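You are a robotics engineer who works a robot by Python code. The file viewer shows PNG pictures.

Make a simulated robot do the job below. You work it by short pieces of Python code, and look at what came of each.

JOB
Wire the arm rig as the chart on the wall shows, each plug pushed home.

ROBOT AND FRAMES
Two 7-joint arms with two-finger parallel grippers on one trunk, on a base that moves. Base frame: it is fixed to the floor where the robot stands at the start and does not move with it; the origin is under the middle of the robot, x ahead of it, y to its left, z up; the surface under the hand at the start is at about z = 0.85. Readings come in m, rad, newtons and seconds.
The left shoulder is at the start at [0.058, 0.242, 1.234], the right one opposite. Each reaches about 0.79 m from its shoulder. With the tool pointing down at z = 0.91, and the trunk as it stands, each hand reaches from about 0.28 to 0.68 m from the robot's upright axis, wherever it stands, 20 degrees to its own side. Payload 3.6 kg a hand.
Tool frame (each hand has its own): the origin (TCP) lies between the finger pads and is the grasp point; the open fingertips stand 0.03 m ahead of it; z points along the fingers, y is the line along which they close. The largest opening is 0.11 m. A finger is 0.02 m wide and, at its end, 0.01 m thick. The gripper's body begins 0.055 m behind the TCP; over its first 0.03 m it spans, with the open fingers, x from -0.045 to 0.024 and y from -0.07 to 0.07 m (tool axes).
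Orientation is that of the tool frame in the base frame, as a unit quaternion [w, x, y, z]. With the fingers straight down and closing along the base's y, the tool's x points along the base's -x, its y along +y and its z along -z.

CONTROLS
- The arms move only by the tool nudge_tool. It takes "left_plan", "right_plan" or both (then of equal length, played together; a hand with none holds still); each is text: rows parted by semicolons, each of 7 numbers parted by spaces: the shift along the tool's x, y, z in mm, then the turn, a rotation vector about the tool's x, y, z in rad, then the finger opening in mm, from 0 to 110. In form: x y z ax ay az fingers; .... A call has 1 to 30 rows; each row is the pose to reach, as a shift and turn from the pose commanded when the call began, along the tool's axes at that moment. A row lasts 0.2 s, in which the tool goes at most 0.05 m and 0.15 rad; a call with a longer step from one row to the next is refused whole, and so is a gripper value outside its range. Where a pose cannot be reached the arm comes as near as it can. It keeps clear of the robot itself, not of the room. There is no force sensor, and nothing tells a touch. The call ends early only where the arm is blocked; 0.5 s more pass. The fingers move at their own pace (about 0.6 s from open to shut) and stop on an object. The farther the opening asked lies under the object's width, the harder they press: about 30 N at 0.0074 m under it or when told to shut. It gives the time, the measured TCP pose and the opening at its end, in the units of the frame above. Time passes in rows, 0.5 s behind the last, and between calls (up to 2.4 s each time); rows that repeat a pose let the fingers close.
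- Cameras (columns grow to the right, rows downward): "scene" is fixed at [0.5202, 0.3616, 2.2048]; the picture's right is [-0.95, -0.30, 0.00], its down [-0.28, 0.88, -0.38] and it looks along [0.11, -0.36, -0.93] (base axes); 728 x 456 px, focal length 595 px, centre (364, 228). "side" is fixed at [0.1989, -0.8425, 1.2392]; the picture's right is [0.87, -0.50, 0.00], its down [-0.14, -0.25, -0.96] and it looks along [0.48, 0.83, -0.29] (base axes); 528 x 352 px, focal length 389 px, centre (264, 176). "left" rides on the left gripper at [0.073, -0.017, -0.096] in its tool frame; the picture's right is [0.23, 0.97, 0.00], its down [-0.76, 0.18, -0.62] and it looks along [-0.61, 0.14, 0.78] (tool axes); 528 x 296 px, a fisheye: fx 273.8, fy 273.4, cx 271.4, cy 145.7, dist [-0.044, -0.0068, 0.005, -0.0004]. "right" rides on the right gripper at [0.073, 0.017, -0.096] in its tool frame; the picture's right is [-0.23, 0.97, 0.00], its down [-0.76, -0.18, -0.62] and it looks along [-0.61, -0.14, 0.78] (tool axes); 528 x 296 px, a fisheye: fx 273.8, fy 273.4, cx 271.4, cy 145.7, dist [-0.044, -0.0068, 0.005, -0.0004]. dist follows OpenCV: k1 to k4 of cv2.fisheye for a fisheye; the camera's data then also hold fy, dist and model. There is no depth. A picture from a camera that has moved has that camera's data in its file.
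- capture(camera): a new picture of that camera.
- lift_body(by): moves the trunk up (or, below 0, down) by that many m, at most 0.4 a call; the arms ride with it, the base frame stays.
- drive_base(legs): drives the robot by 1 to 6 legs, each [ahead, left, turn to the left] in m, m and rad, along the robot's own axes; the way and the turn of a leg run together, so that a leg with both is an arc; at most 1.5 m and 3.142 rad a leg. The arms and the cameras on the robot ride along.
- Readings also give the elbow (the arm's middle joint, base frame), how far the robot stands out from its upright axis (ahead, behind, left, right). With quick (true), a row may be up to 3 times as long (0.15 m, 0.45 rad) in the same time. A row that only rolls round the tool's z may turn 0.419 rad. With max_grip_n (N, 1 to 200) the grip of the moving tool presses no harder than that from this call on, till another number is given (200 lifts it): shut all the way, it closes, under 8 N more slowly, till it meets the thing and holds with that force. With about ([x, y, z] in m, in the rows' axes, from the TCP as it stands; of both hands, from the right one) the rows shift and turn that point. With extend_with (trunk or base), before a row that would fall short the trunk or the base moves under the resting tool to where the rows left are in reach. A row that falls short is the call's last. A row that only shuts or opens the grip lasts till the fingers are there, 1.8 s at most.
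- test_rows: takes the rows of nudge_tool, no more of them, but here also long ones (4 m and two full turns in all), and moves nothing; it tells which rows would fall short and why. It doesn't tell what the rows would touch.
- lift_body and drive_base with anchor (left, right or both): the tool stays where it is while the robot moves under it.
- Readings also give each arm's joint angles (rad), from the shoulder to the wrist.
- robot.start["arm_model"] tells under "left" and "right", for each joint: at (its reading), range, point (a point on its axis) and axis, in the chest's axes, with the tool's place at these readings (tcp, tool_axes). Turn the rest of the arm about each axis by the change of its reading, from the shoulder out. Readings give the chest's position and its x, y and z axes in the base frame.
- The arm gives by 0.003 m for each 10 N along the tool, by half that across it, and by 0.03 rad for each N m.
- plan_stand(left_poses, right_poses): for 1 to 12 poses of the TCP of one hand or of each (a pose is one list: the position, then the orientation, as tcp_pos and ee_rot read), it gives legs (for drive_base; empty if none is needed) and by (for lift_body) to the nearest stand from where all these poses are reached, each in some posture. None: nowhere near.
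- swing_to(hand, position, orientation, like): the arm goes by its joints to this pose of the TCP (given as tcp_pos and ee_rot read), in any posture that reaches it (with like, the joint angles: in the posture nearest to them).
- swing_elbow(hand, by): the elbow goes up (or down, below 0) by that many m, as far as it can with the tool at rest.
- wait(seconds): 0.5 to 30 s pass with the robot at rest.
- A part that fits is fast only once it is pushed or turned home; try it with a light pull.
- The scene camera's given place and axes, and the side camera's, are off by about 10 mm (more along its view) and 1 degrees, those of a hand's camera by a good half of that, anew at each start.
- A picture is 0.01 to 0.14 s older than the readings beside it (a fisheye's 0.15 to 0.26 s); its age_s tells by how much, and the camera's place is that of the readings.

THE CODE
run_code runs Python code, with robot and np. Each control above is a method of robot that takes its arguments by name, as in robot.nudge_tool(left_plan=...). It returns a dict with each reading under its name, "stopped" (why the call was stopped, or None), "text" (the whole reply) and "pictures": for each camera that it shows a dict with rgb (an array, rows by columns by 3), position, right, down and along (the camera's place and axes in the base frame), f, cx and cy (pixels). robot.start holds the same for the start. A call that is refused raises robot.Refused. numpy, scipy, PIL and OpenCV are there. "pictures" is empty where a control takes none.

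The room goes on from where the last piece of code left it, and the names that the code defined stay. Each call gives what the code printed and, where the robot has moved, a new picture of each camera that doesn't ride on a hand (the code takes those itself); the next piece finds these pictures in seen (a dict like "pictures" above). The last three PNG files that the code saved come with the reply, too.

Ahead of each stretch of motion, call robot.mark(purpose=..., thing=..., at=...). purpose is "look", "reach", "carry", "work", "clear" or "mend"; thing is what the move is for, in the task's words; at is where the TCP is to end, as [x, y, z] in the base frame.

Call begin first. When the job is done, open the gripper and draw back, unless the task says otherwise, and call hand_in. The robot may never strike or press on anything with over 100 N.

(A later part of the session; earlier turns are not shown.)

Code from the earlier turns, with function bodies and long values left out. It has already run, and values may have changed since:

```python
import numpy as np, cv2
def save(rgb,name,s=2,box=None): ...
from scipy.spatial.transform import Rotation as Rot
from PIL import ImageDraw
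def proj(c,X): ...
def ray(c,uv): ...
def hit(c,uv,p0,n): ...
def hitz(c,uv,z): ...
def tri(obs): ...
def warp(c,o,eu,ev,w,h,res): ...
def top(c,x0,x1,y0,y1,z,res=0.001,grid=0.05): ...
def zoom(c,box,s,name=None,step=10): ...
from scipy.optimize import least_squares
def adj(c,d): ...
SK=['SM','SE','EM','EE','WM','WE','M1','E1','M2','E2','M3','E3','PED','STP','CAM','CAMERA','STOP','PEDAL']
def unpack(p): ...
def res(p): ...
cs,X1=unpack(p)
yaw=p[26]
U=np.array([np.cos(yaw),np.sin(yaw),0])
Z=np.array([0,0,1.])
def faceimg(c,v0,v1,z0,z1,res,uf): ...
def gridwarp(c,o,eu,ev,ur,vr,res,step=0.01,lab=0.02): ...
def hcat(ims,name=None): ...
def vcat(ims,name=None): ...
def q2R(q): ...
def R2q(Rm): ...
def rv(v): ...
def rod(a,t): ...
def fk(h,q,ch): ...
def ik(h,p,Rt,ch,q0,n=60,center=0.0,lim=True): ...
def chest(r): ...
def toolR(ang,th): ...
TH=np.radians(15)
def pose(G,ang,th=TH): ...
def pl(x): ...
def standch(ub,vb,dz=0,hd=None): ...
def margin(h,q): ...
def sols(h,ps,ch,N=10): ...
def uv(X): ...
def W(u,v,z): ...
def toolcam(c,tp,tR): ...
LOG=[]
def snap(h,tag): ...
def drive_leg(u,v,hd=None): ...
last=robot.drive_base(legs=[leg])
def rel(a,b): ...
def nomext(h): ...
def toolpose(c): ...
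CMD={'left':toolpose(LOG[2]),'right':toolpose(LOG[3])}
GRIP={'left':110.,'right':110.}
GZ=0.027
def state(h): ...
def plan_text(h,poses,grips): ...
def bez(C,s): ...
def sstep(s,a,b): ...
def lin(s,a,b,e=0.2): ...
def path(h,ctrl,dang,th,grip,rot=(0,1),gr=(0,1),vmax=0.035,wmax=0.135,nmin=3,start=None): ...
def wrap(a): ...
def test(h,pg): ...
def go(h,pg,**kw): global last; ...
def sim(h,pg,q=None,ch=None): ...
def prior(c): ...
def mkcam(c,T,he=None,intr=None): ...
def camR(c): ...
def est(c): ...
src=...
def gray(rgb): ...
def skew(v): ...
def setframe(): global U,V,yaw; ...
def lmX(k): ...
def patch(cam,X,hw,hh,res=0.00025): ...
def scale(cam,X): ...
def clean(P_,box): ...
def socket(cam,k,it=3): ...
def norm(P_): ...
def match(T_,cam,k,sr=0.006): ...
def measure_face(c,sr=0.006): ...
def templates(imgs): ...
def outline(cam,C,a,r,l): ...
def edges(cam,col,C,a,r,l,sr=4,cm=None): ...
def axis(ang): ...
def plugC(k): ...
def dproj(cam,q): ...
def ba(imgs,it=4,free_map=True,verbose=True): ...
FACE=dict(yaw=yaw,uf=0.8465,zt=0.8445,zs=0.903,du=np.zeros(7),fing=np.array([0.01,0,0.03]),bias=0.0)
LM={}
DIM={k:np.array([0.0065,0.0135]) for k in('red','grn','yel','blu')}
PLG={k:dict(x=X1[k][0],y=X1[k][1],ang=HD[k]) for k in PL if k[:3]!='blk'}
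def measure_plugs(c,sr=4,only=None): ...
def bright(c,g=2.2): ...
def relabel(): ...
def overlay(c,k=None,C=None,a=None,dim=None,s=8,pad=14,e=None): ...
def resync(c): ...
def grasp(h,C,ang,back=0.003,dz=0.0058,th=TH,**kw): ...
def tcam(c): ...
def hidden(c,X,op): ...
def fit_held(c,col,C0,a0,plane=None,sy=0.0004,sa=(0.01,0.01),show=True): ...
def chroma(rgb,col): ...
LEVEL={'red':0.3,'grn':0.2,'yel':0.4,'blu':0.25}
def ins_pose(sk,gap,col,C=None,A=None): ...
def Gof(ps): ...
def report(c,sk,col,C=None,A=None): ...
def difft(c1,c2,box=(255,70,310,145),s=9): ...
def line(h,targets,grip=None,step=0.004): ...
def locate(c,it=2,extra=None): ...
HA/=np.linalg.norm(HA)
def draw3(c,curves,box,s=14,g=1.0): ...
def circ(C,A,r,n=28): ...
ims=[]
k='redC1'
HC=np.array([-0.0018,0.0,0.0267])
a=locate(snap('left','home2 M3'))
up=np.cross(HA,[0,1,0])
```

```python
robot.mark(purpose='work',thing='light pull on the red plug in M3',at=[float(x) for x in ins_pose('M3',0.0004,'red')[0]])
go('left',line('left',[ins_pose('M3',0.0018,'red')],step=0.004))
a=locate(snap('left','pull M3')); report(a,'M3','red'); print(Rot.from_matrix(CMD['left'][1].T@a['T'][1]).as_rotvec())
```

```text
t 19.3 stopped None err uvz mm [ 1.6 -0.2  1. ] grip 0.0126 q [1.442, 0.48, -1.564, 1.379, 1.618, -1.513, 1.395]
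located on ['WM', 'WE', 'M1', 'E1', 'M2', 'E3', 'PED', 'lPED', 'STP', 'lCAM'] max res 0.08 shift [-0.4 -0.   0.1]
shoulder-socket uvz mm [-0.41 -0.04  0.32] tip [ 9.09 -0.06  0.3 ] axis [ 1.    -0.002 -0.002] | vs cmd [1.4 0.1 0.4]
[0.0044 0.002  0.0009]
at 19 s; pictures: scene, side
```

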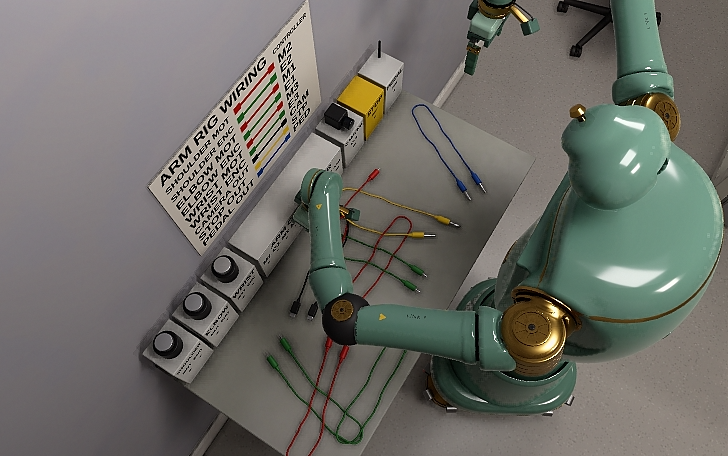

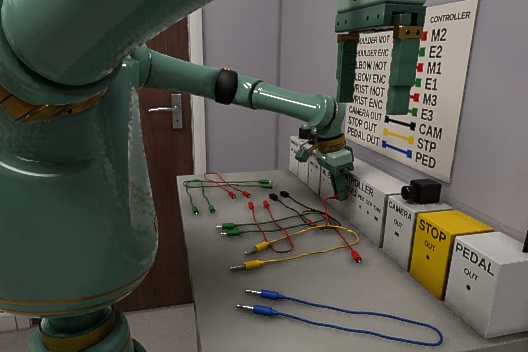

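```python
def release(h,ctrl,dang,th=TH,grip=34,open_to=25,**kw):
    """open on the spot, then draw up and away along ctrl"""
    G0,a0,t0=state(h); ps0=CMD[h]; g0=GRIP[h]; GRIP[h]=open_to
    ps,gs=path(h,[G0+Z*0.05-U*0.004]+list(ctrl),dang,th,grip,rot=kw.pop('rot',(0.2,1)),gr=(0.3,0.9),**kw); GRIP[h]=g0
    return [ps0]+ps,[open_to]+gs
USED=['M3']
pg=release('left',[W(0.74,0.14,0.99),W(0.72,0.16,0.99)],np.radians(-75))
robot.mark(purpose='clear',thing='red plug in M3',at=[float(x) for x in pg[0][-1][0]])
go('left',pg); a=snap('left','aside'); locate(a)
zoom(bright(a),(0,0,528,296),3,'a.png',step=0)
# the right hand's whole chain, only tested
b=LOG[8]; resync(b); h='right'
k='yel2'; C=plugC(k); G0,a0_,t0=state(h); print(uv(G0),np.degrees(a0_-yaw),uv(C),np.degrees(wrap(PLG[k]['ang']-yaw)))
ang=a0_+wrap(PLG[k]['ang']-a0_+1)-1; print(np.degrees(ang-a0_))
chain=[pose(W(0.6,-0.2,1.05),a0_+(ang-a0_)/2),pose(C+Z*0.035,ang),pose(C,ang),pose(W(0.6,-0.1,1.15),yaw-1.5),pose(W(0.66,-0.03,1.35),yaw,0.7),pose(W(0.66,-0.03,1.5),yaw,1.1),pose(W(0.6,-0.36,1.5),yaw,1.1),pose(W(0.6,-0.15,1.2),yaw,0.5),pose(W(0.79,-0.237,0.91),yaw),pose(W(0.82,-0.237,0.91),yaw),pose(W(0.82,-0.025,0.91),yaw)]
test(h,(chain,[34]*len(chain)))
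q=np.array(last[h+'_joint angles'])
for ps in chain: q,e,el=ik(h,*ps,chest(last),q,n=60,center=0.2); print(q.round(2),round(e,4),uv(el).round(2))
```

```text
t 22.8 stopped None err uvz mm [-0.9 -0.5 -0.5] grip 0.0335 q [1.44, 0.949, -1.361, 1.806, 2.056, -1.648, 0.01]
located on ['M1', 'E1', 'M2', 'E2', 'lE2', 'STP', 't4'] max res 0.56 shift [0.5 0.8 0.3]
[ 0.6384 -0.3383  1.187 ] 0.13486402369883227 [ 0.5571 -0.1014  0.8577] -172.725342004882
-172.8602060285809
11 rows: every row is in reach
[ 1.75  0.49 -1.55  2.1  -2.36  2.34 -0.89] 0.0 [ 0.58 -0.43  1.25]
[ 1.25  0.32 -1.53  1.84 -2.39  2.01  0.73] 0.0 [ 0.57 -0.38  1.11]
[ 1.24  0.31 -1.61  1.79 -2.37  1.88  0.76] 0.0 [ 0.57 -0.38  1.1 ]
[ 2.13  0.16 -1.63  1.77 -1.92  2.2  -0.84] 0.0 [ 0.57 -0.33  1.37]
[ 2.51  0.11 -1.51  1.6  -2.11  2.02 -2.31] 0.0 [ 0.5  -0.31  1.47]
[ 2.67  0.06 -1.4   1.42 -2.43  2.12 -2.53] 0.0 [ 0.46 -0.3   1.5 ]
[ 2.78  1.04 -1.36  1.94 -2.27  2.2  -3.  ] 0.0014 [ 0.37 -0.57  1.4 ]
[ 2.16  0.5  -1.4   2.28 -2.2   2.11 -2.08] 0.0 [ 0.54 -0.43  1.37]
[ 1.53  0.59 -1.72  1.58 -2.35  1.44 -2.46] 0.0 [ 0.56 -0.46  1.19]
[ 1.57  0.52 -1.76  1.43 -2.25  1.37 -2.53] 0.0 [ 0.57 -0.44  1.2 ]
[ 1.51 -0.1  -1.71  0.91 -2.3   1.48 -2.48] 0.0 [ 0.59 -0.25  1.18]
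at 23 s; pictures: scene, side, a.png
```

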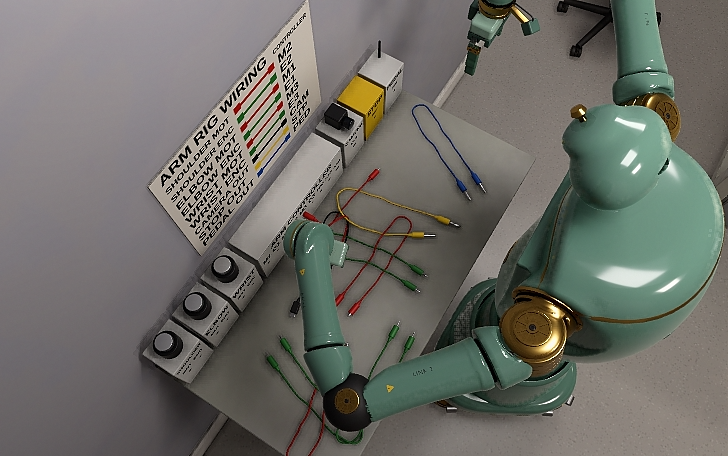

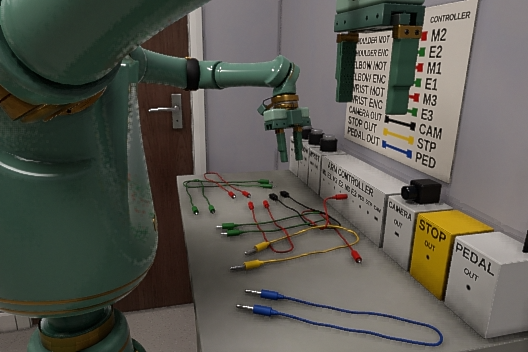

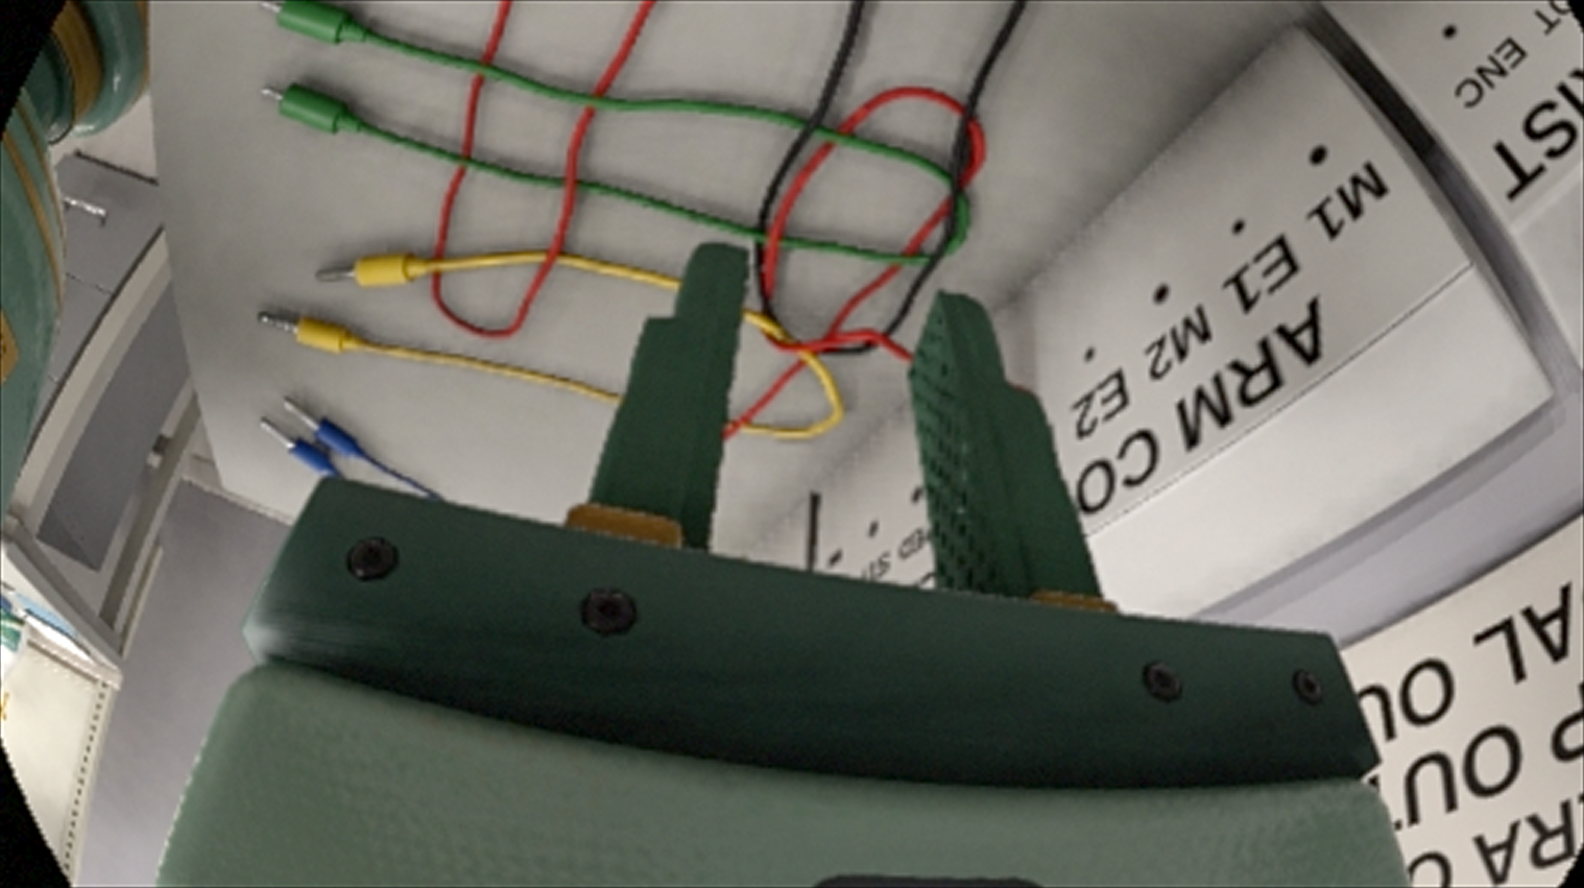

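```python
def side_view(c,C,ang,rngu=(-.035,.055),res=0.0001):
    cam=est(c); A=axis(ang); d=C-cam['position']; e=np.cross(A,d); e/=np.linalg.norm(e); e=e*(-1 if e[2]>0 else 1)
    cam['rgb']=bright(c); return gridwarp(cam,C,A,e,rngu,(-.012,.012),res,0.005,0.01)
vcat([hcat([side_view(LOG[i],plugC(k),PLG[k]['ang']) for k in ks]) for i,ks in ((5,('blue1','yel2')),(6,('blue1','yel2')),(1,('blue1','yel2')),(13,('grnC1','grnC2')))],'a.png')
h='right'; C=plugC('yel2'); G0,a0_,t0=state(h); dang=wrap(PLG['yel2']['ang']-a0_+1)-1
pg=path(h,[W(0.62,-0.25,1.08),C+Z*0.14,C+Z*0.033],dang,TH,36,rot=(0,0.85),gr=(0.2,0.8))
test(h,pg)
robot.mark(purpose='reach',thing='yellow lead (stop), first plug',at=[float(x) for x in pose(C,PLG['yel2']['ang'])[0]])
go(h,pg); b=snap(h,'hover yel2'); b['T']=prior(b)
zoom(bright(b),(0,0,528,296),3,'b.png',step=20)
```

```text
27 rows: every row is in reach
t 28.8 stopped None err uvz mm [0.7 1.4 0. ] grip 0.0358 q [1.178, 0.311, -1.449, 1.838, -2.505, 2.105, 0.663]
at 29 s; pictures: scene, side, a.png, b.png
```

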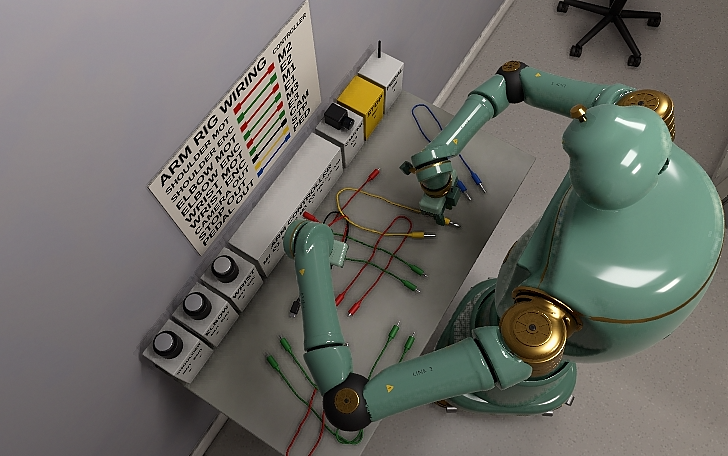

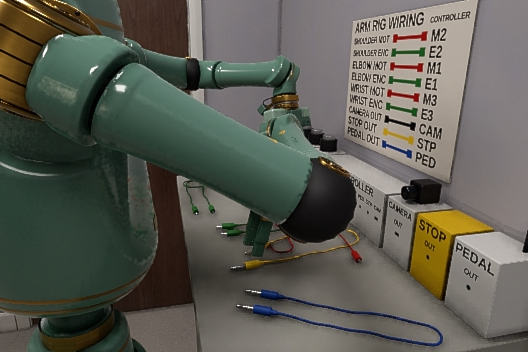

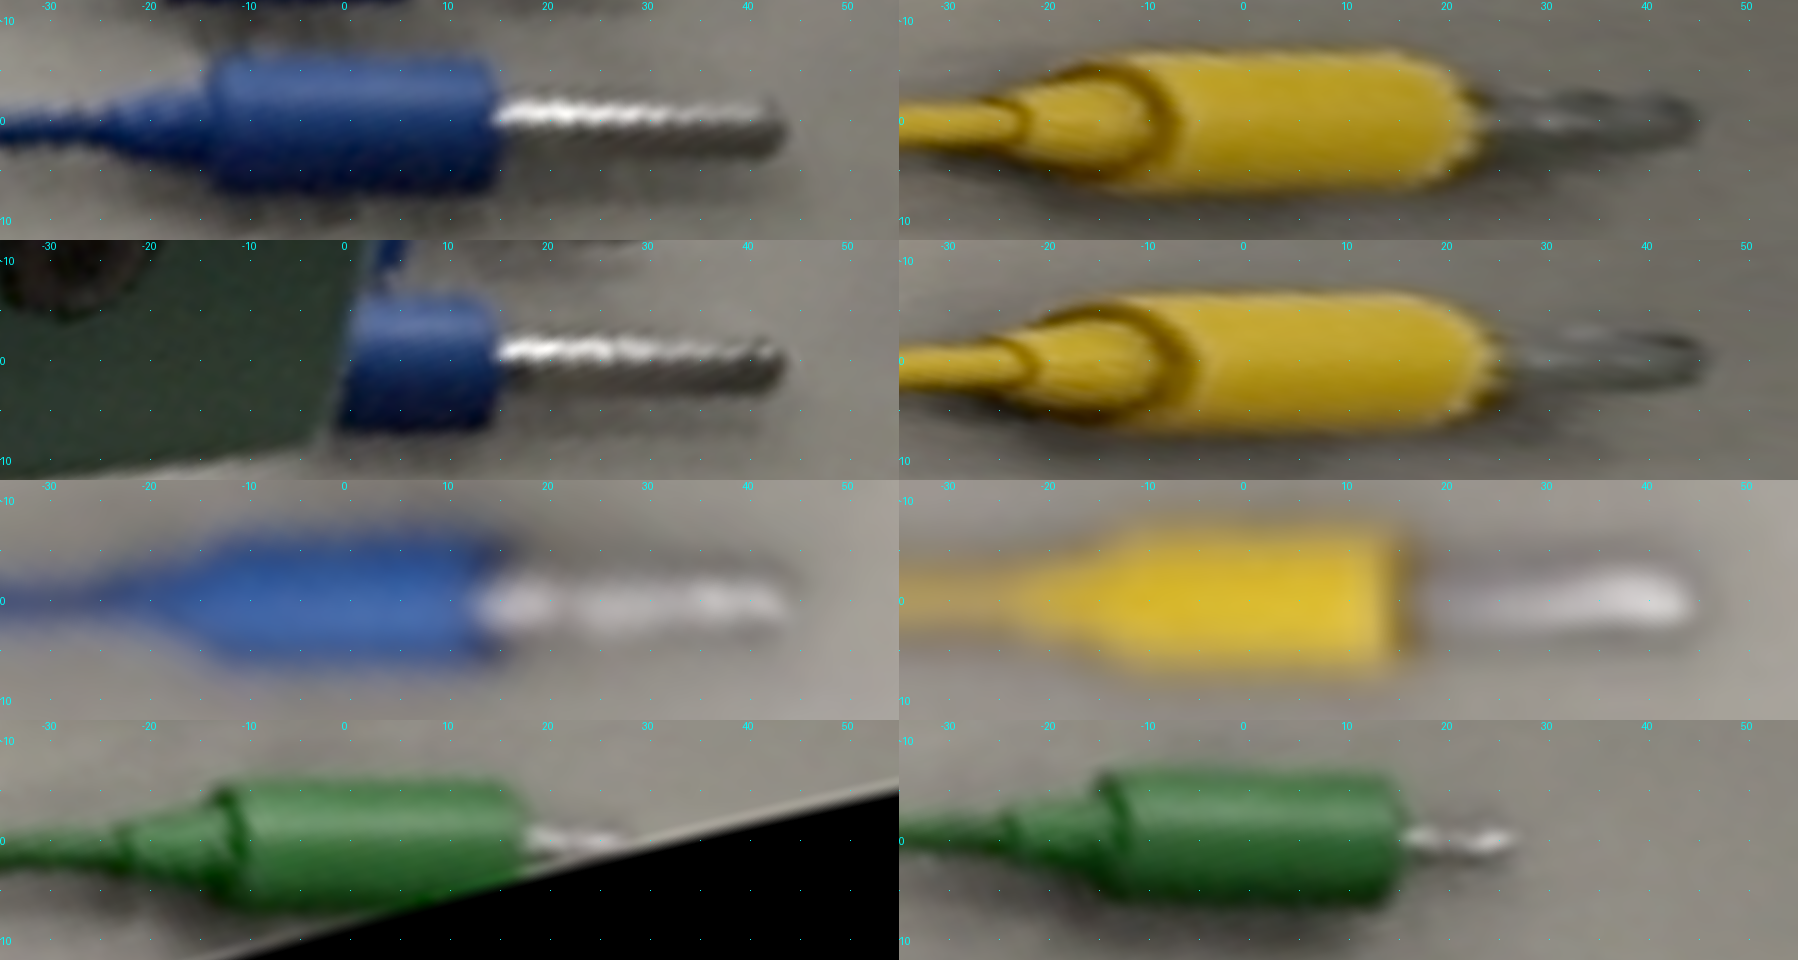

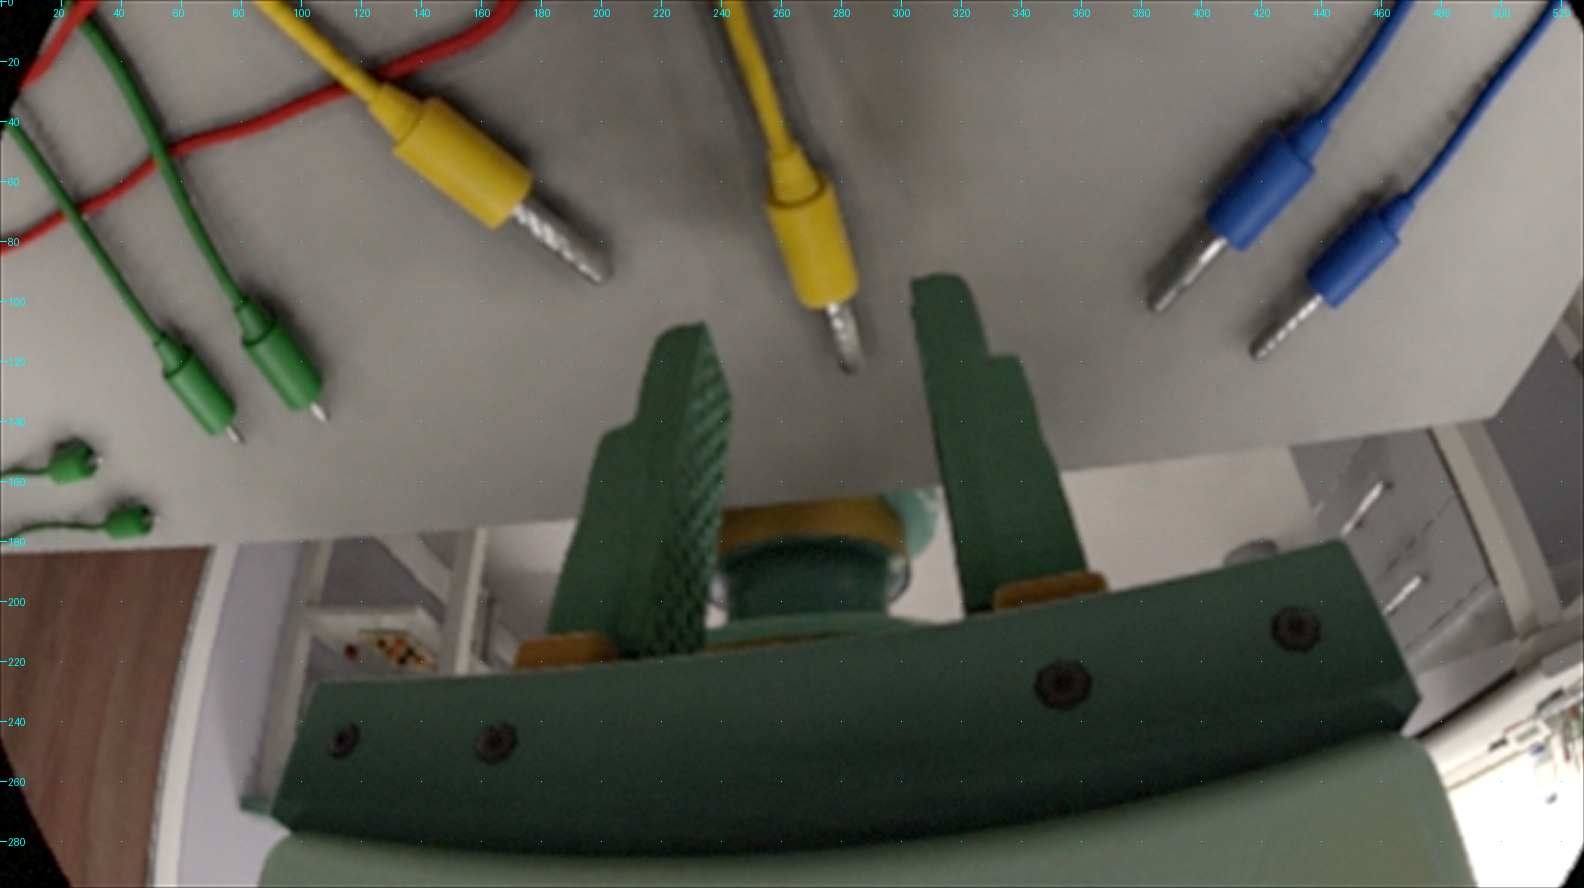

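```python
hcat([zoom(b,(215,98,255,142),12,step=5),zoom(b,(295,82,335,126),12,step=5)],'a.png')
src2=src[src.index('def ba('):].replace("for k in DIM: pri(idx['dim',k],[0,0],.002)","for k in DIM: pri(idx['dim',k],DIM[k]-[0.00655,0.0133],3e-5)")
exec(src2)
b['fing']=[(1,1,.036,(303.0,92.7)),(1,-1,.036,(234.3,106.8)),(-1,-1,.036,(243.6,133))]
BAI=[LOG[i] for i in (0,1,2,3,4,5,6,7,8,9,11,13,14)]
for rep in range(2):
    measure_plugs(b,4,only=['blue1','blue2','grnC1','grnC2','yel2','grnB1','grnB2']); measure_plugs(LOG[13],4,only=['grnC1','grnC2','yel2'])
    templates(BAI)
    for c in BAI: measure_face(c)
    ba(BAI,it=6,verbose=rep==1)
print({k:len(e['S']) for k,e in b['pl'].items()},((b['T'][0]-prior(b)[0])*1e3).round(1),(uv(b['T'][0]-CMD['right'][0])*1e3).round(1))
def fit_table(c,col,C,ang,show=True,sr=(8,5,3,2),z=None):
    cam=est(c); r,l=DIM[col]; x=np.array([C[0],C[1],ang]); z=FACE['zt']+r if z is None else z
    for s_ in sr:
        e=edges(cam,col,np.array([x[0],x[1],z]),axis(x[2]),r,l,sr=s_); a_=x[2]
        def f(x): return (((proj(cam,np.array([x[0],x[1],z])+e['S'][:,None]*l*axis(x[2])+r*e['E']@rv([0,0,x[2]-a_]).T)-e['px'])*e['n']).sum(1)+FACE['bias'])/0.4
        s=least_squares(f,x,x_scale=[1e-3,1e-3,.05],loss='cauchy',f_scale=1.5 if s_<4 else 5); x=s.x
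    Cn=np.array([x[0],x[1],z]); print('plug uv',uv(Cn).round(4),'heading %.1f'%np.degrees(wrap(x[2]-yaw)),'moved',(uv(Cn-C)*1e3).round(1),'n',len(e['S']),'rms %.2f'%(np.std(s.fun)*.4))
    return Cn,x[2],overlay(c,C=Cn,a=axis(x[2]),dim=DIM[col],e=e,s=6)
C,ang,im=fit_table(b,'yel',plugC('yel2'),PLG['yel2']['ang']); hcat([im,overlay(b,'blue1',s=6),overlay(b,'grnC2',s=6)],'b.png')
g=LOG[6]; print('left G over table at grasp',((g['T'][0]+GZ*g['T'][1][:,2])[2]-FACE['zt'])*1e3)
up=np.array([-np.sin(TH),0,-np.cos(TH)]); c=LOG[11]; pp,Rr=c['T']; sh=(lmX('M3')-pp)@Rr; print('left: socket in tool at home',sh*1e3,'up',up@sh*1e3,'finger corner up',up@(FACE['fing']*[1,0,1])*1e3)
```

```text
{'lm': (190, 0.065), 'pl': (2027, 0.298), 'fing': (34, 0.381)}
yaw -15.154 uf 0.8394 zt 0.8518 zs 0.9100 (zs-zt 0.0582) bias -0.30 sd [0.0011 0.0003 0.0006] du [ 0.      0.      0.0412 -0.     -0.0625 -0.0544  0.0814] fing [ 9.5739  0.894  30.2825]
left [  76.06  -20.92 -103.64] [ 0.0137 -0.0016  0.0082] sd [0.3 0.2 0.6 1.3 1.8 0.7] [ 0.2099  0.0241 -0.0006]
right [ 79.58  18.08 -98.7 ] [ 0.0062 -0.0004  0.0024] sd [0.3 0.2 0.6 1.8 2.1 0.9] [-0.2076 -0.372  -0.0004]
{'red': array([ 6.6 , 13.29]), 'grn': array([ 6.48, 13.29]), 'yel': array([ 6.62, 13.29]), 'blu': array([ 6.58, 13.32])}
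{'blue1': 33, 'blue2': 33, 'grnC1': 37, 'grnC2': 34, 'yel2': 34, 'grnB1': 36, 'grnB2': 36} [ 0.4 -1.   1. ] [0.4 0.9 1.2]
plug uv [ 0.5559 -0.1009  0.8584] heading -172.1 moved [-0.4 -0.1  0. ] n 33 rms 0.37
left G over table at grasp 3.918104055368299
left: socket in tool at home [-14.5414   0.1395  29.6224] up -24.849407123762695 finger corner up -31.72852240533276
at 29 s; pictures: a.png, b.png
```

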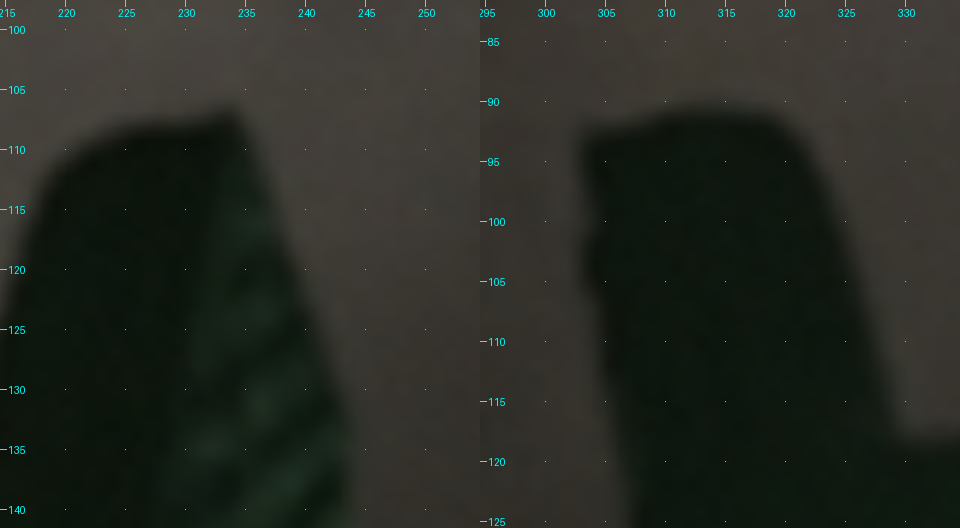

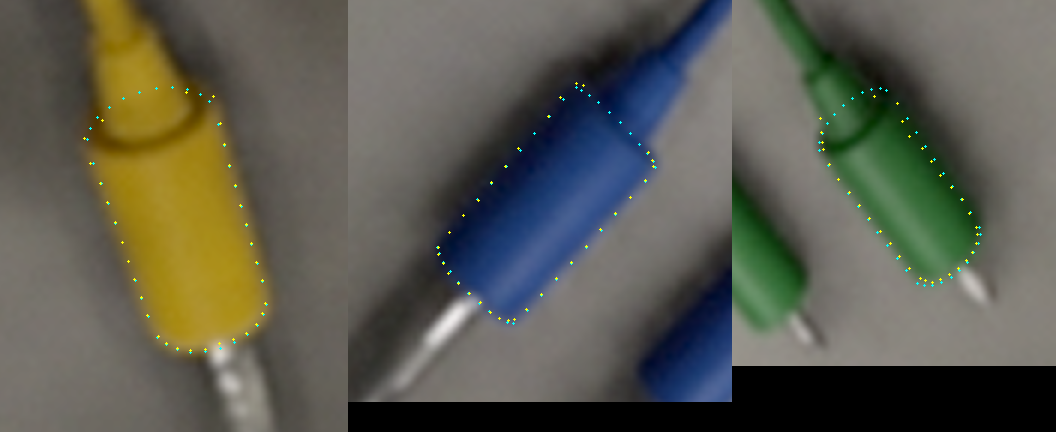

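```python
MODE=['ratio']
def chroma(rgb,col):
    f=rgb.astype(np.float32); R_,G_,B_=f[...,0],f[...,1],f[...,2]; s=f.sum(2)+25
    if MODE[0]=='ratio':
        LEVEL.update(red=0.5,grn=0.3,yel=0.38,blu=0.36)
        return {'red':(R_-G_)/s,'grn':(G_-np.maximum(R_,B_))/s,'yel':(np.minimum(R_,G_*1.2)-B_)/s,'blu':(B_-R_)/s}[col]
    LEVEL.update(red=0.3,grn=0.2,yel=0.4,blu=0.25)
    return {'red':(R_-G_-3)/100,'grn':(G_-np.maximum(R_,B_))/100,'yel':(np.minimum(R_,G_*1.2)-B_-8)/100,'blu':(B_-R_+6)/100}[col]
exec(src2.replace("[0.00655,0.0133],3e-5","[0.0065,0.013],1.5e-4"))
ONLY={6:['redC1','yel1','yel2'],13:['grnC1','grnC2','yel2'],14:['blue1','blue2','grnC1','grnC2','yel2','grnB1','grnB2']}
for rep in range(3):
    for c in BAI:
        if c['i']<7 or c['i'] in ONLY: measure_plugs(c,3,only=ONLY.get(c['i']))
    ba(BAI,it=6,verbose=rep==2)
print([((c['T'][0]-prior(c)[0])*1e3).round(1)[2] for c in BAI])
g=LOG[6]; print('left G over table at grasp',((g['T'][0]+GZ*g['T'][1][:,2])[2]-FACE['zt'])*1e3)
c=LOG[11]; pp,Rr=c['T']; sh=(lmX('M3')-pp)@Rr; print('left: socket in tool at home',sh*1e3,'up',up@sh*1e3,'finger corner up',up@(FACE['fing']*[1,0,1])*1e3)
print({k:round(LM[k]['v']*1e3,1) for k in SK})
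C,ang,im=fit_table(b,'yel',plugC('yel2'),PLG['yel2']['ang']); hcat([im,overlay(b,'blue1',s=6),overlay(b,'grnC2',s=6)],'b.png'); print((uv(b['T'][0]-CMD['right'][0])*1e3).round(1))
```

```text
{'lm': (190, 0.065), 'pl': (2028, 0.328), 'fing': (34, 0.363)}
yaw -15.133 uf 0.8394 zt 0.8512 zs 0.9100 (zs-zt 0.0588) bias -0.16 sd [0.0011 0.0003 0.0006] du [ 0.      0.      0.0481  0.     -0.0977 -0.0521  0.062 ] fing [ 9.5618  0.8842 30.2356]
left [  75.91  -20.9  -103.82] [ 0.0123 -0.0023  0.0087] sd [0.3 0.2 0.6 1.3 1.8 0.8] [ 0.3774 -0.0244 -0.0007]
right [ 79.52  17.86 -98.65] [ 0.0081 -0.0013  0.0022] sd [0.3 0.2 0.6 1.8 2.1 0.9] [-0.2285  0.1984 -0.0002]
{'red': array([ 6.52, 13.09]), 'grn': array([ 6.3 , 12.99]), 'yel': array([ 7.15, 13.33]), 'blu': array([ 6.59, 13.21])}
[np.float64(0.8), np.float64(-1.0), np.float64(-0.6), np.float64(0.1), np.float64(-0.3), np.float64(1.6), np.float64(-0.4), np.float64(-0.3), np.float64(0.0), np.float64(-0.4), np.float64(-0.3), np.float64(0.0), np.float64(0.9)]
left G over table at grasp 4.4536826971735
left: socket in tool at home [-14.5584   0.1363  29.5795] up -24.80360108809398 finger corner up -31.680070777344845
{'SM': np.float64(513.5), 'SE': np.float64(478.3), 'EM': np.float64(427.0), 'EE': np.float64(393.2), 'WM': np.float64(325.3), 'WE': np.float64(289.0), 'M1': np.float64(227.5), 'E1': np.float64(191.4), 'M2': np.float64(155.3), 'E2': np.float64(119.2), 'M3': np.float64(83.3), 'E3': np.float64(47.2), 'PED': np.float64(11.2), 'STP': np.float64(-24.8), 'CAM': np.float64(-60.7), 'CAMERA': np.float64(-139.4), 'STOP': np.float64(-235.8), 'PEDAL': np.float64(-332.0)}
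plug uv [ 0.5566 -0.1007  0.8583] heading -171.6 moved [ 0.2 -0.1  0. ] n 33 rms 0.37
[0.3 1.3 1.1]
at 29 s; pictures: b.png
```

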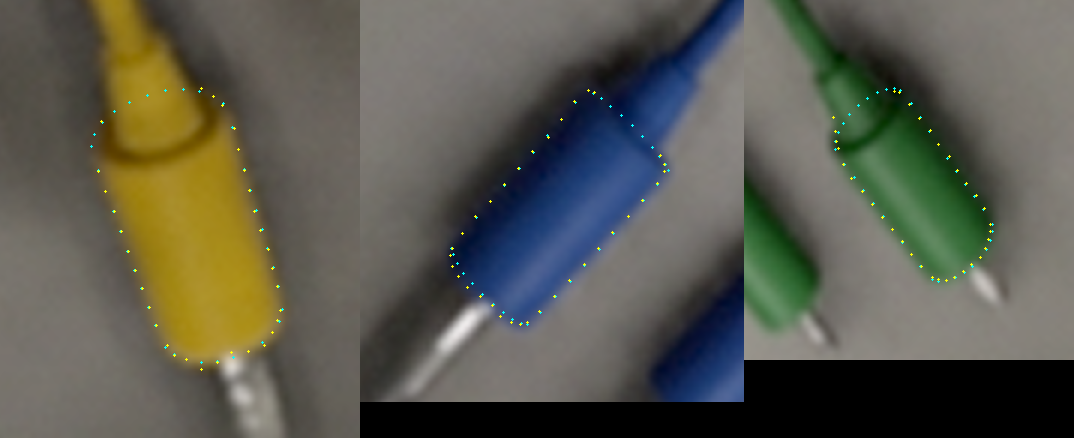

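```python
FACE['zt']=0.850; ZP=0.8577; UPC={'left':-0.0249,'right':-0.0249}
for k in('red','grn','blu'): DIM[k]=np.array([0.0065,0.0131])
DIM['yel']=np.array([0.0069,0.0132])
def blend(c,w=0.35):
    p0,R0_=prior(c); p1,R1=CMD[c['hand']]; c['T']=(p0+w*(p1-p0),R0_); return c
def held(c,col,C0=None,**kw):
    MODE[0]='lin'; A=np.array([-np.cos(TH),0,np.sin(TH)]); u0=UPC[c['hand']]
    C0=A*0.0085+up*u0 if C0 is None else C0; b_=FACE['bias']; FACE['bias']=-0.4
    C,A2,im=fit_held(c,col,C0,A,(up,u0,1e-4),**kw); MODE[0]='ratio'; FACE['bias']=b_
    print('along %.2f'%(C@A*1e3)); return C*[1,0,1],A,im
blend(b); C,ang,im=fit_table(b,'yel',plugC('yel2'),PLG['yel2']['ang'],z=ZP); resync(b)
grasp('right',C,ang,dz=0.0047)
b=snap('right','grasp yel2'); b['T']=prior(b); print('G z',Gof(b['T'])[2])
RC_,RA_,im=held(b,'yel'); hcat([im,zoom(bright(b),(200,30,340,200),5,step=0)],'a.png')
```

```text
plug uv [ 0.5561 -0.1009  0.8577] heading -172.1 moved [-0.3 -0.3  0.8] n 33 rms 0.44
shift [  2.   -0.6 -36.1] turn 0.9
t 30.8 stopped None err uvz mm [0.5 0.1 1.6] grip 0.0127 q [1.129, 0.302, -1.487, 1.77, -2.527, 2.033, 0.637]
G z 0.8560689978478888
held C [-4.08 -0.35 26.86] yaw/pitch [ 0.007 -0.004] n 15 rms 0.22
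along 10.89
at 31 s; pictures: scene, side, a.png
```

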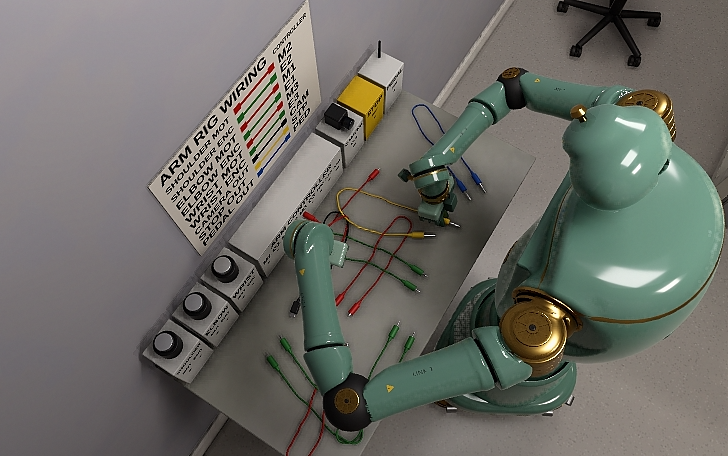

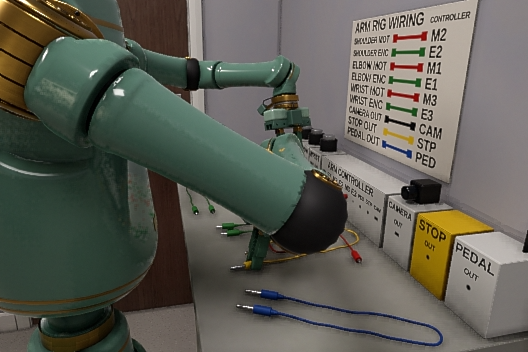

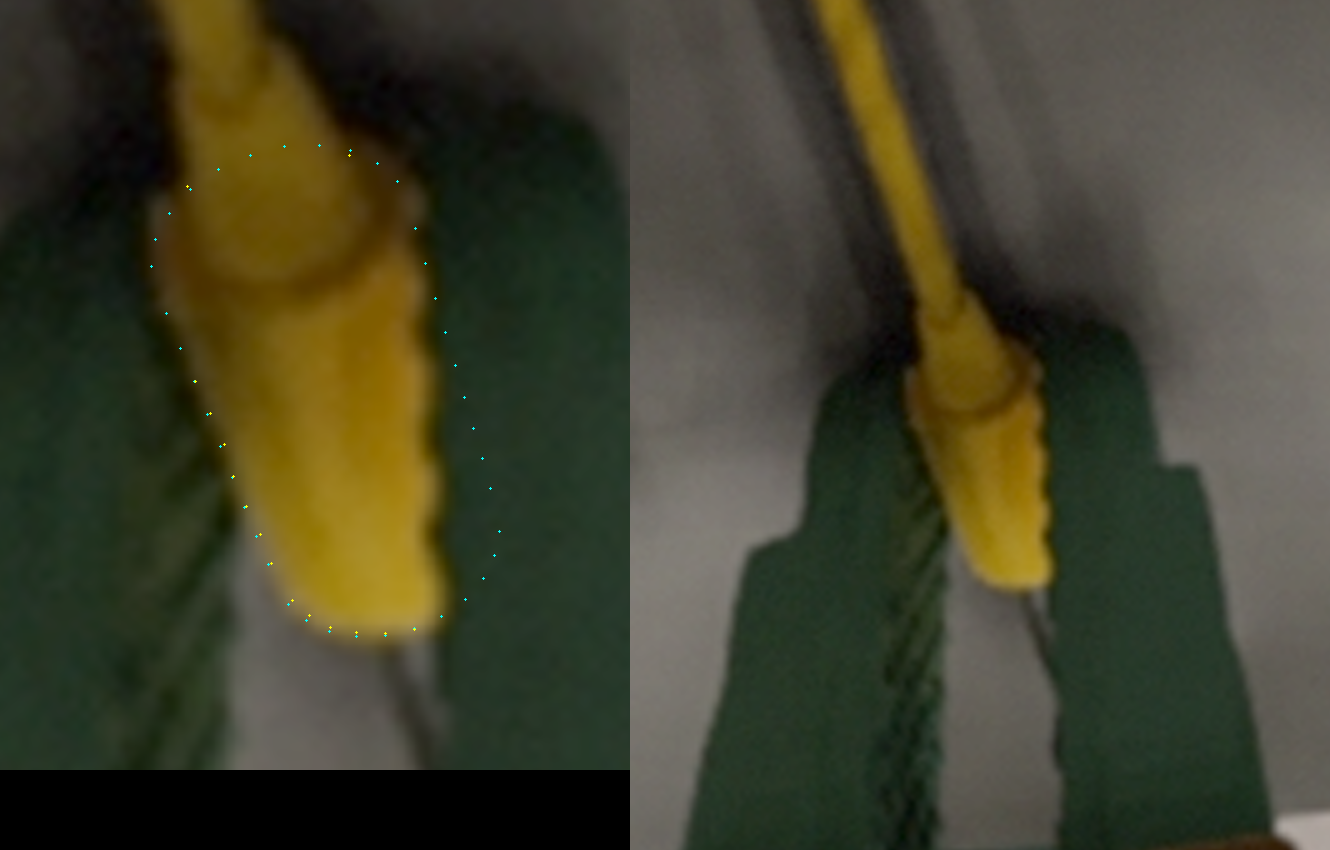

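```python
h='right'; G0,a0_,t0=state(h); dang=(yaw-a0_)%(2*np.pi); print(np.degrees(dang))
pg=path(h,[G0+Z*0.10,W(0.68,-0.36,0.98),W(0.76,-0.34,1.12),W(0.70,-0.09,1.235)],dang*0.9,0.55,0,rot=(0.05,1),vmax=0.035)
print(uv(np.array([Gof(p_) for p_ in pg[0]]))[::3].round(2)); test(h,pg)
robot.mark(purpose='carry',thing='yellow lead, lifted free of the red leads',at=[float(x) for x in pg[0][-1][0]])
go(h,pg); a=snap('left','watch')
zoom(bright(a),(60,0,400,200),4,'a.png',step=0)
```

```text
172.07771985904884
[[ 0.56 -0.1   0.86]
 [ 0.59 -0.15  0.93]
 [ 0.61 -0.2   0.96]
 [ 0.65 -0.24  1.  ]
 [ 0.68 -0.27  1.03]
 [ 0.7  -0.27  1.08]
 [ 0.72 -0.25  1.13]
 [ 0.72 -0.18  1.19]
 [ 0.7  -0.1   1.23]]
26 rows: every row is in reach
t 36.5 stopped None err uvz mm [-2.1 -0.1 -0.3] grip 0.0127 q [2.351, 0.187, -1.702, 1.719, -2.091, 1.958, -2.012]
at 37 s; pictures: scene, side, a.png
```

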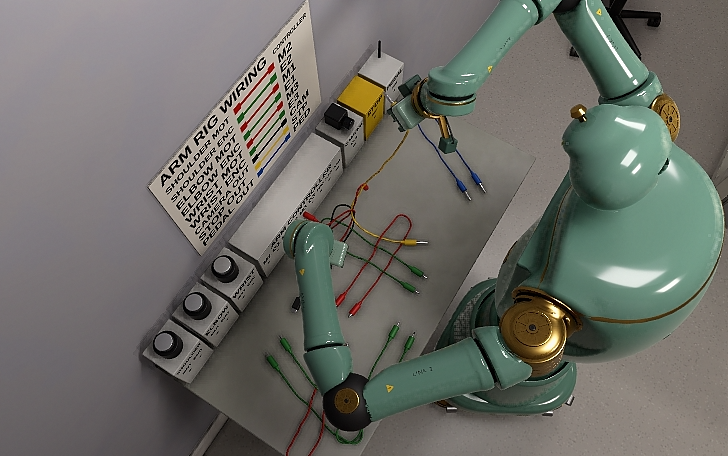

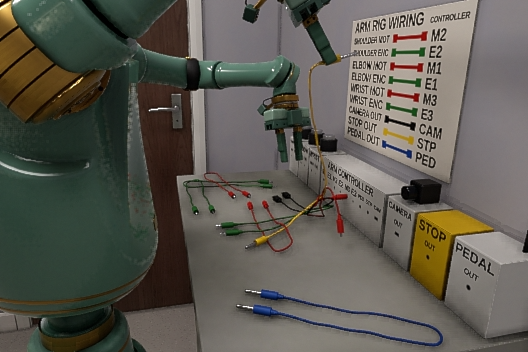

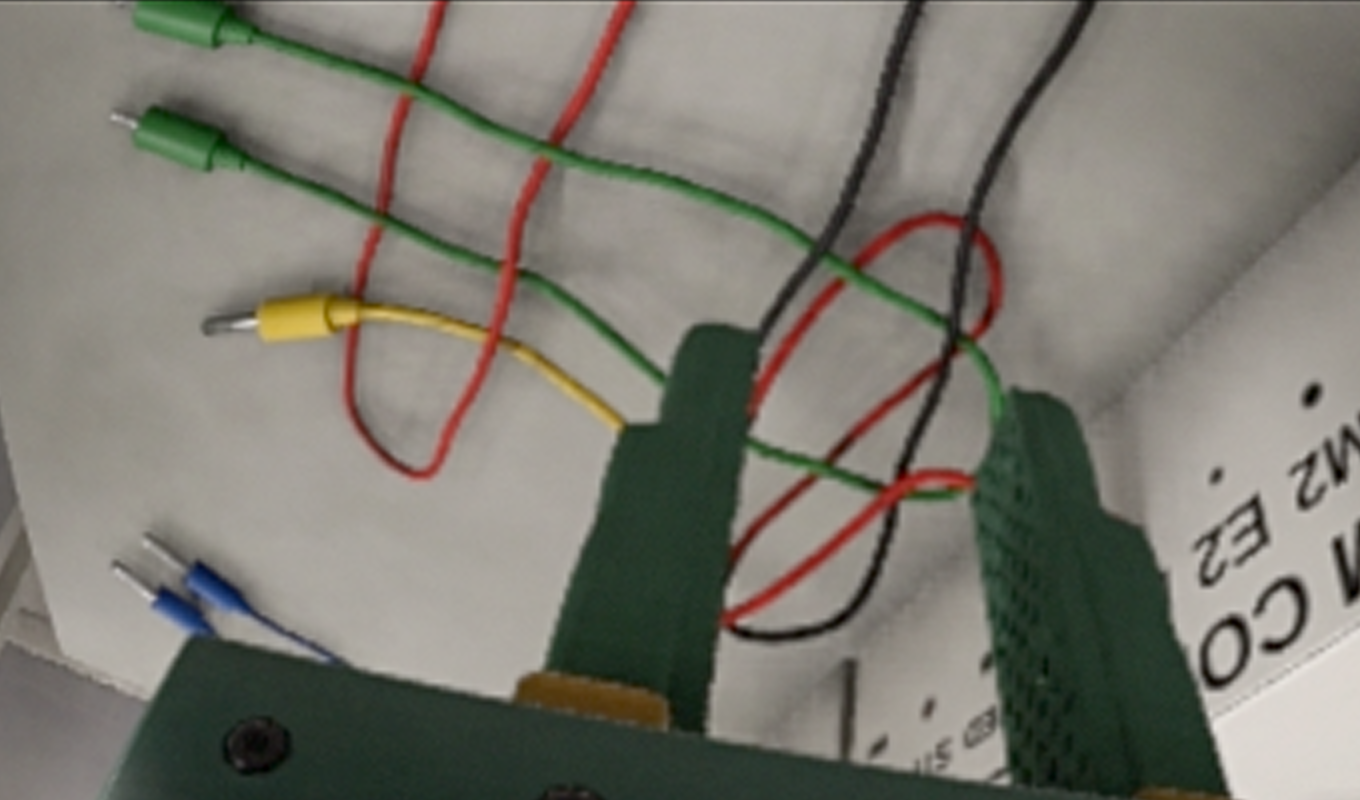

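```python
b=snap('right','lifted')
hcat([zoom(bright(seen['side']),(235,140,365,262),8,step=0),zoom(bright(seen['scene']),(320,150,420,272),8,step=0)],'a.png')
zoom(bright(b),(0,0,528,296),2.5,'b.png',step=0)
```

```text
at 38 s; pictures: a.png, b.png
```

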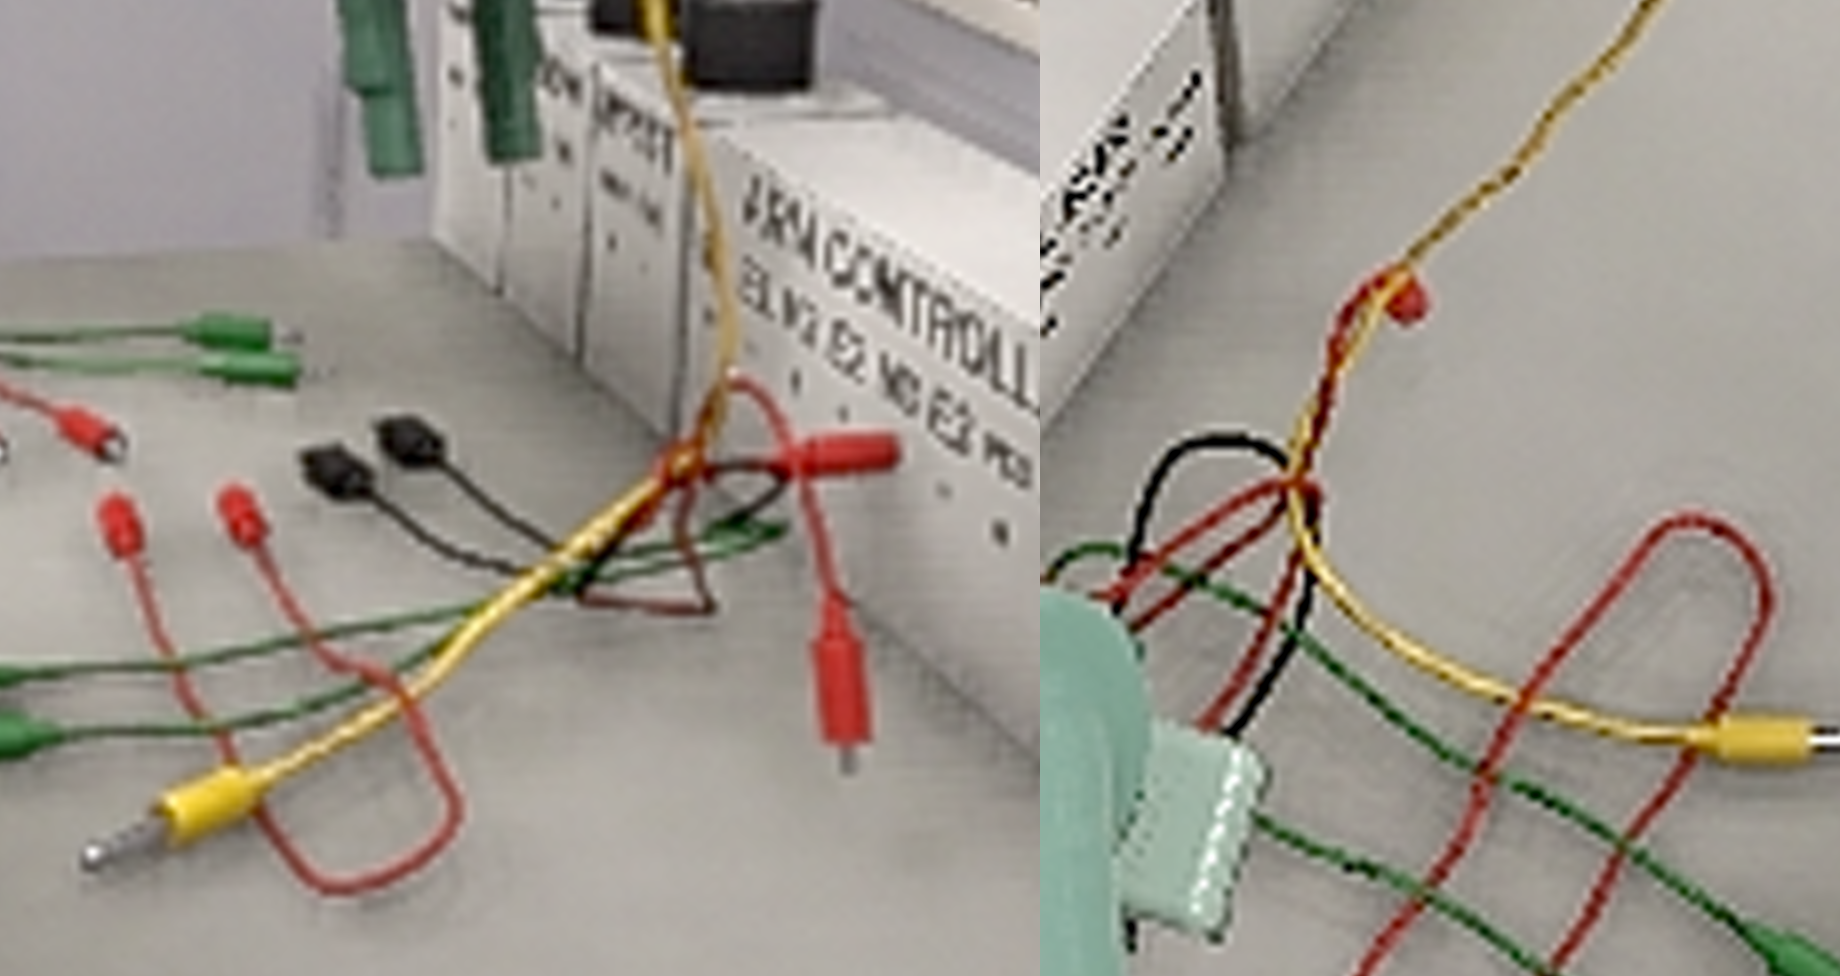

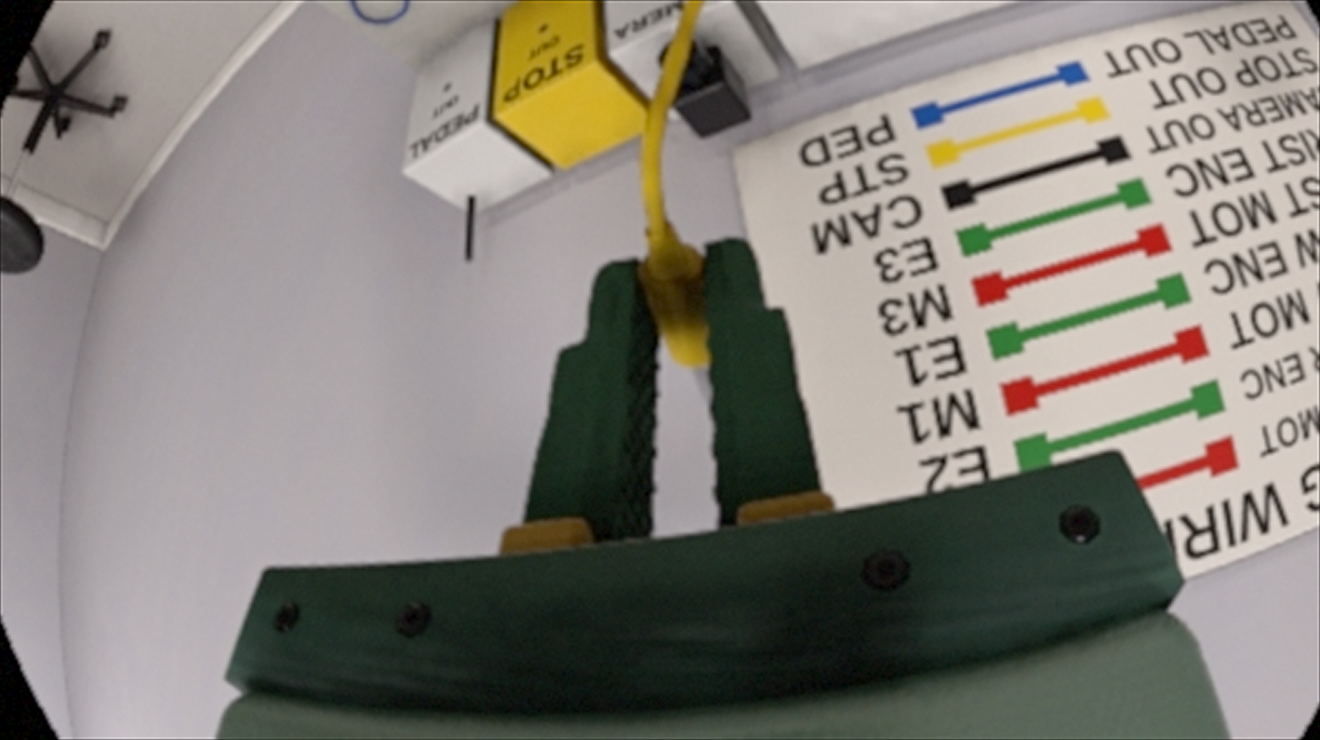

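```python
for nm,s_,d_ in (('top',(365,183.5),(326.5,187)),('plug',(365.5,188),(340,226)),('junction',(352,210),(320,197))): print(nm,uv(tri([(cs['S'],np.array(s_,float)),(cs['D'],np.array(d_,float))])[0]).round(3))
G0,a0_,t0=state(h)
pg=path(h,[W(0.85,-0.10,1.235),W(0.86,0.10,1.24),W(0.71,0.085,1.275)],wrap(yaw-a0_)+0.35,0.75,0,vmax=0.03)
print(uv(np.array([Gof(p_) for p_ in pg[0]]))[::2].round(2)); r=test(h,pg)
```

```text
top [ 0.742 -0.029  0.97 ]
plug [ 0.762 -0.056  0.887]
junction [0.748 0.026 0.925]
[[ 0.71 -0.09  1.24]
 [ 0.76 -0.08  1.24]
 [ 0.8  -0.04  1.24]
 [ 0.82  0.01  1.24]
 [ 0.79  0.06  1.25]
 [ 0.74  0.09  1.27]
 [ 0.71  0.09  1.27]]
13 rows: every row is in reach
at 38 s; pictures: scene, side
```

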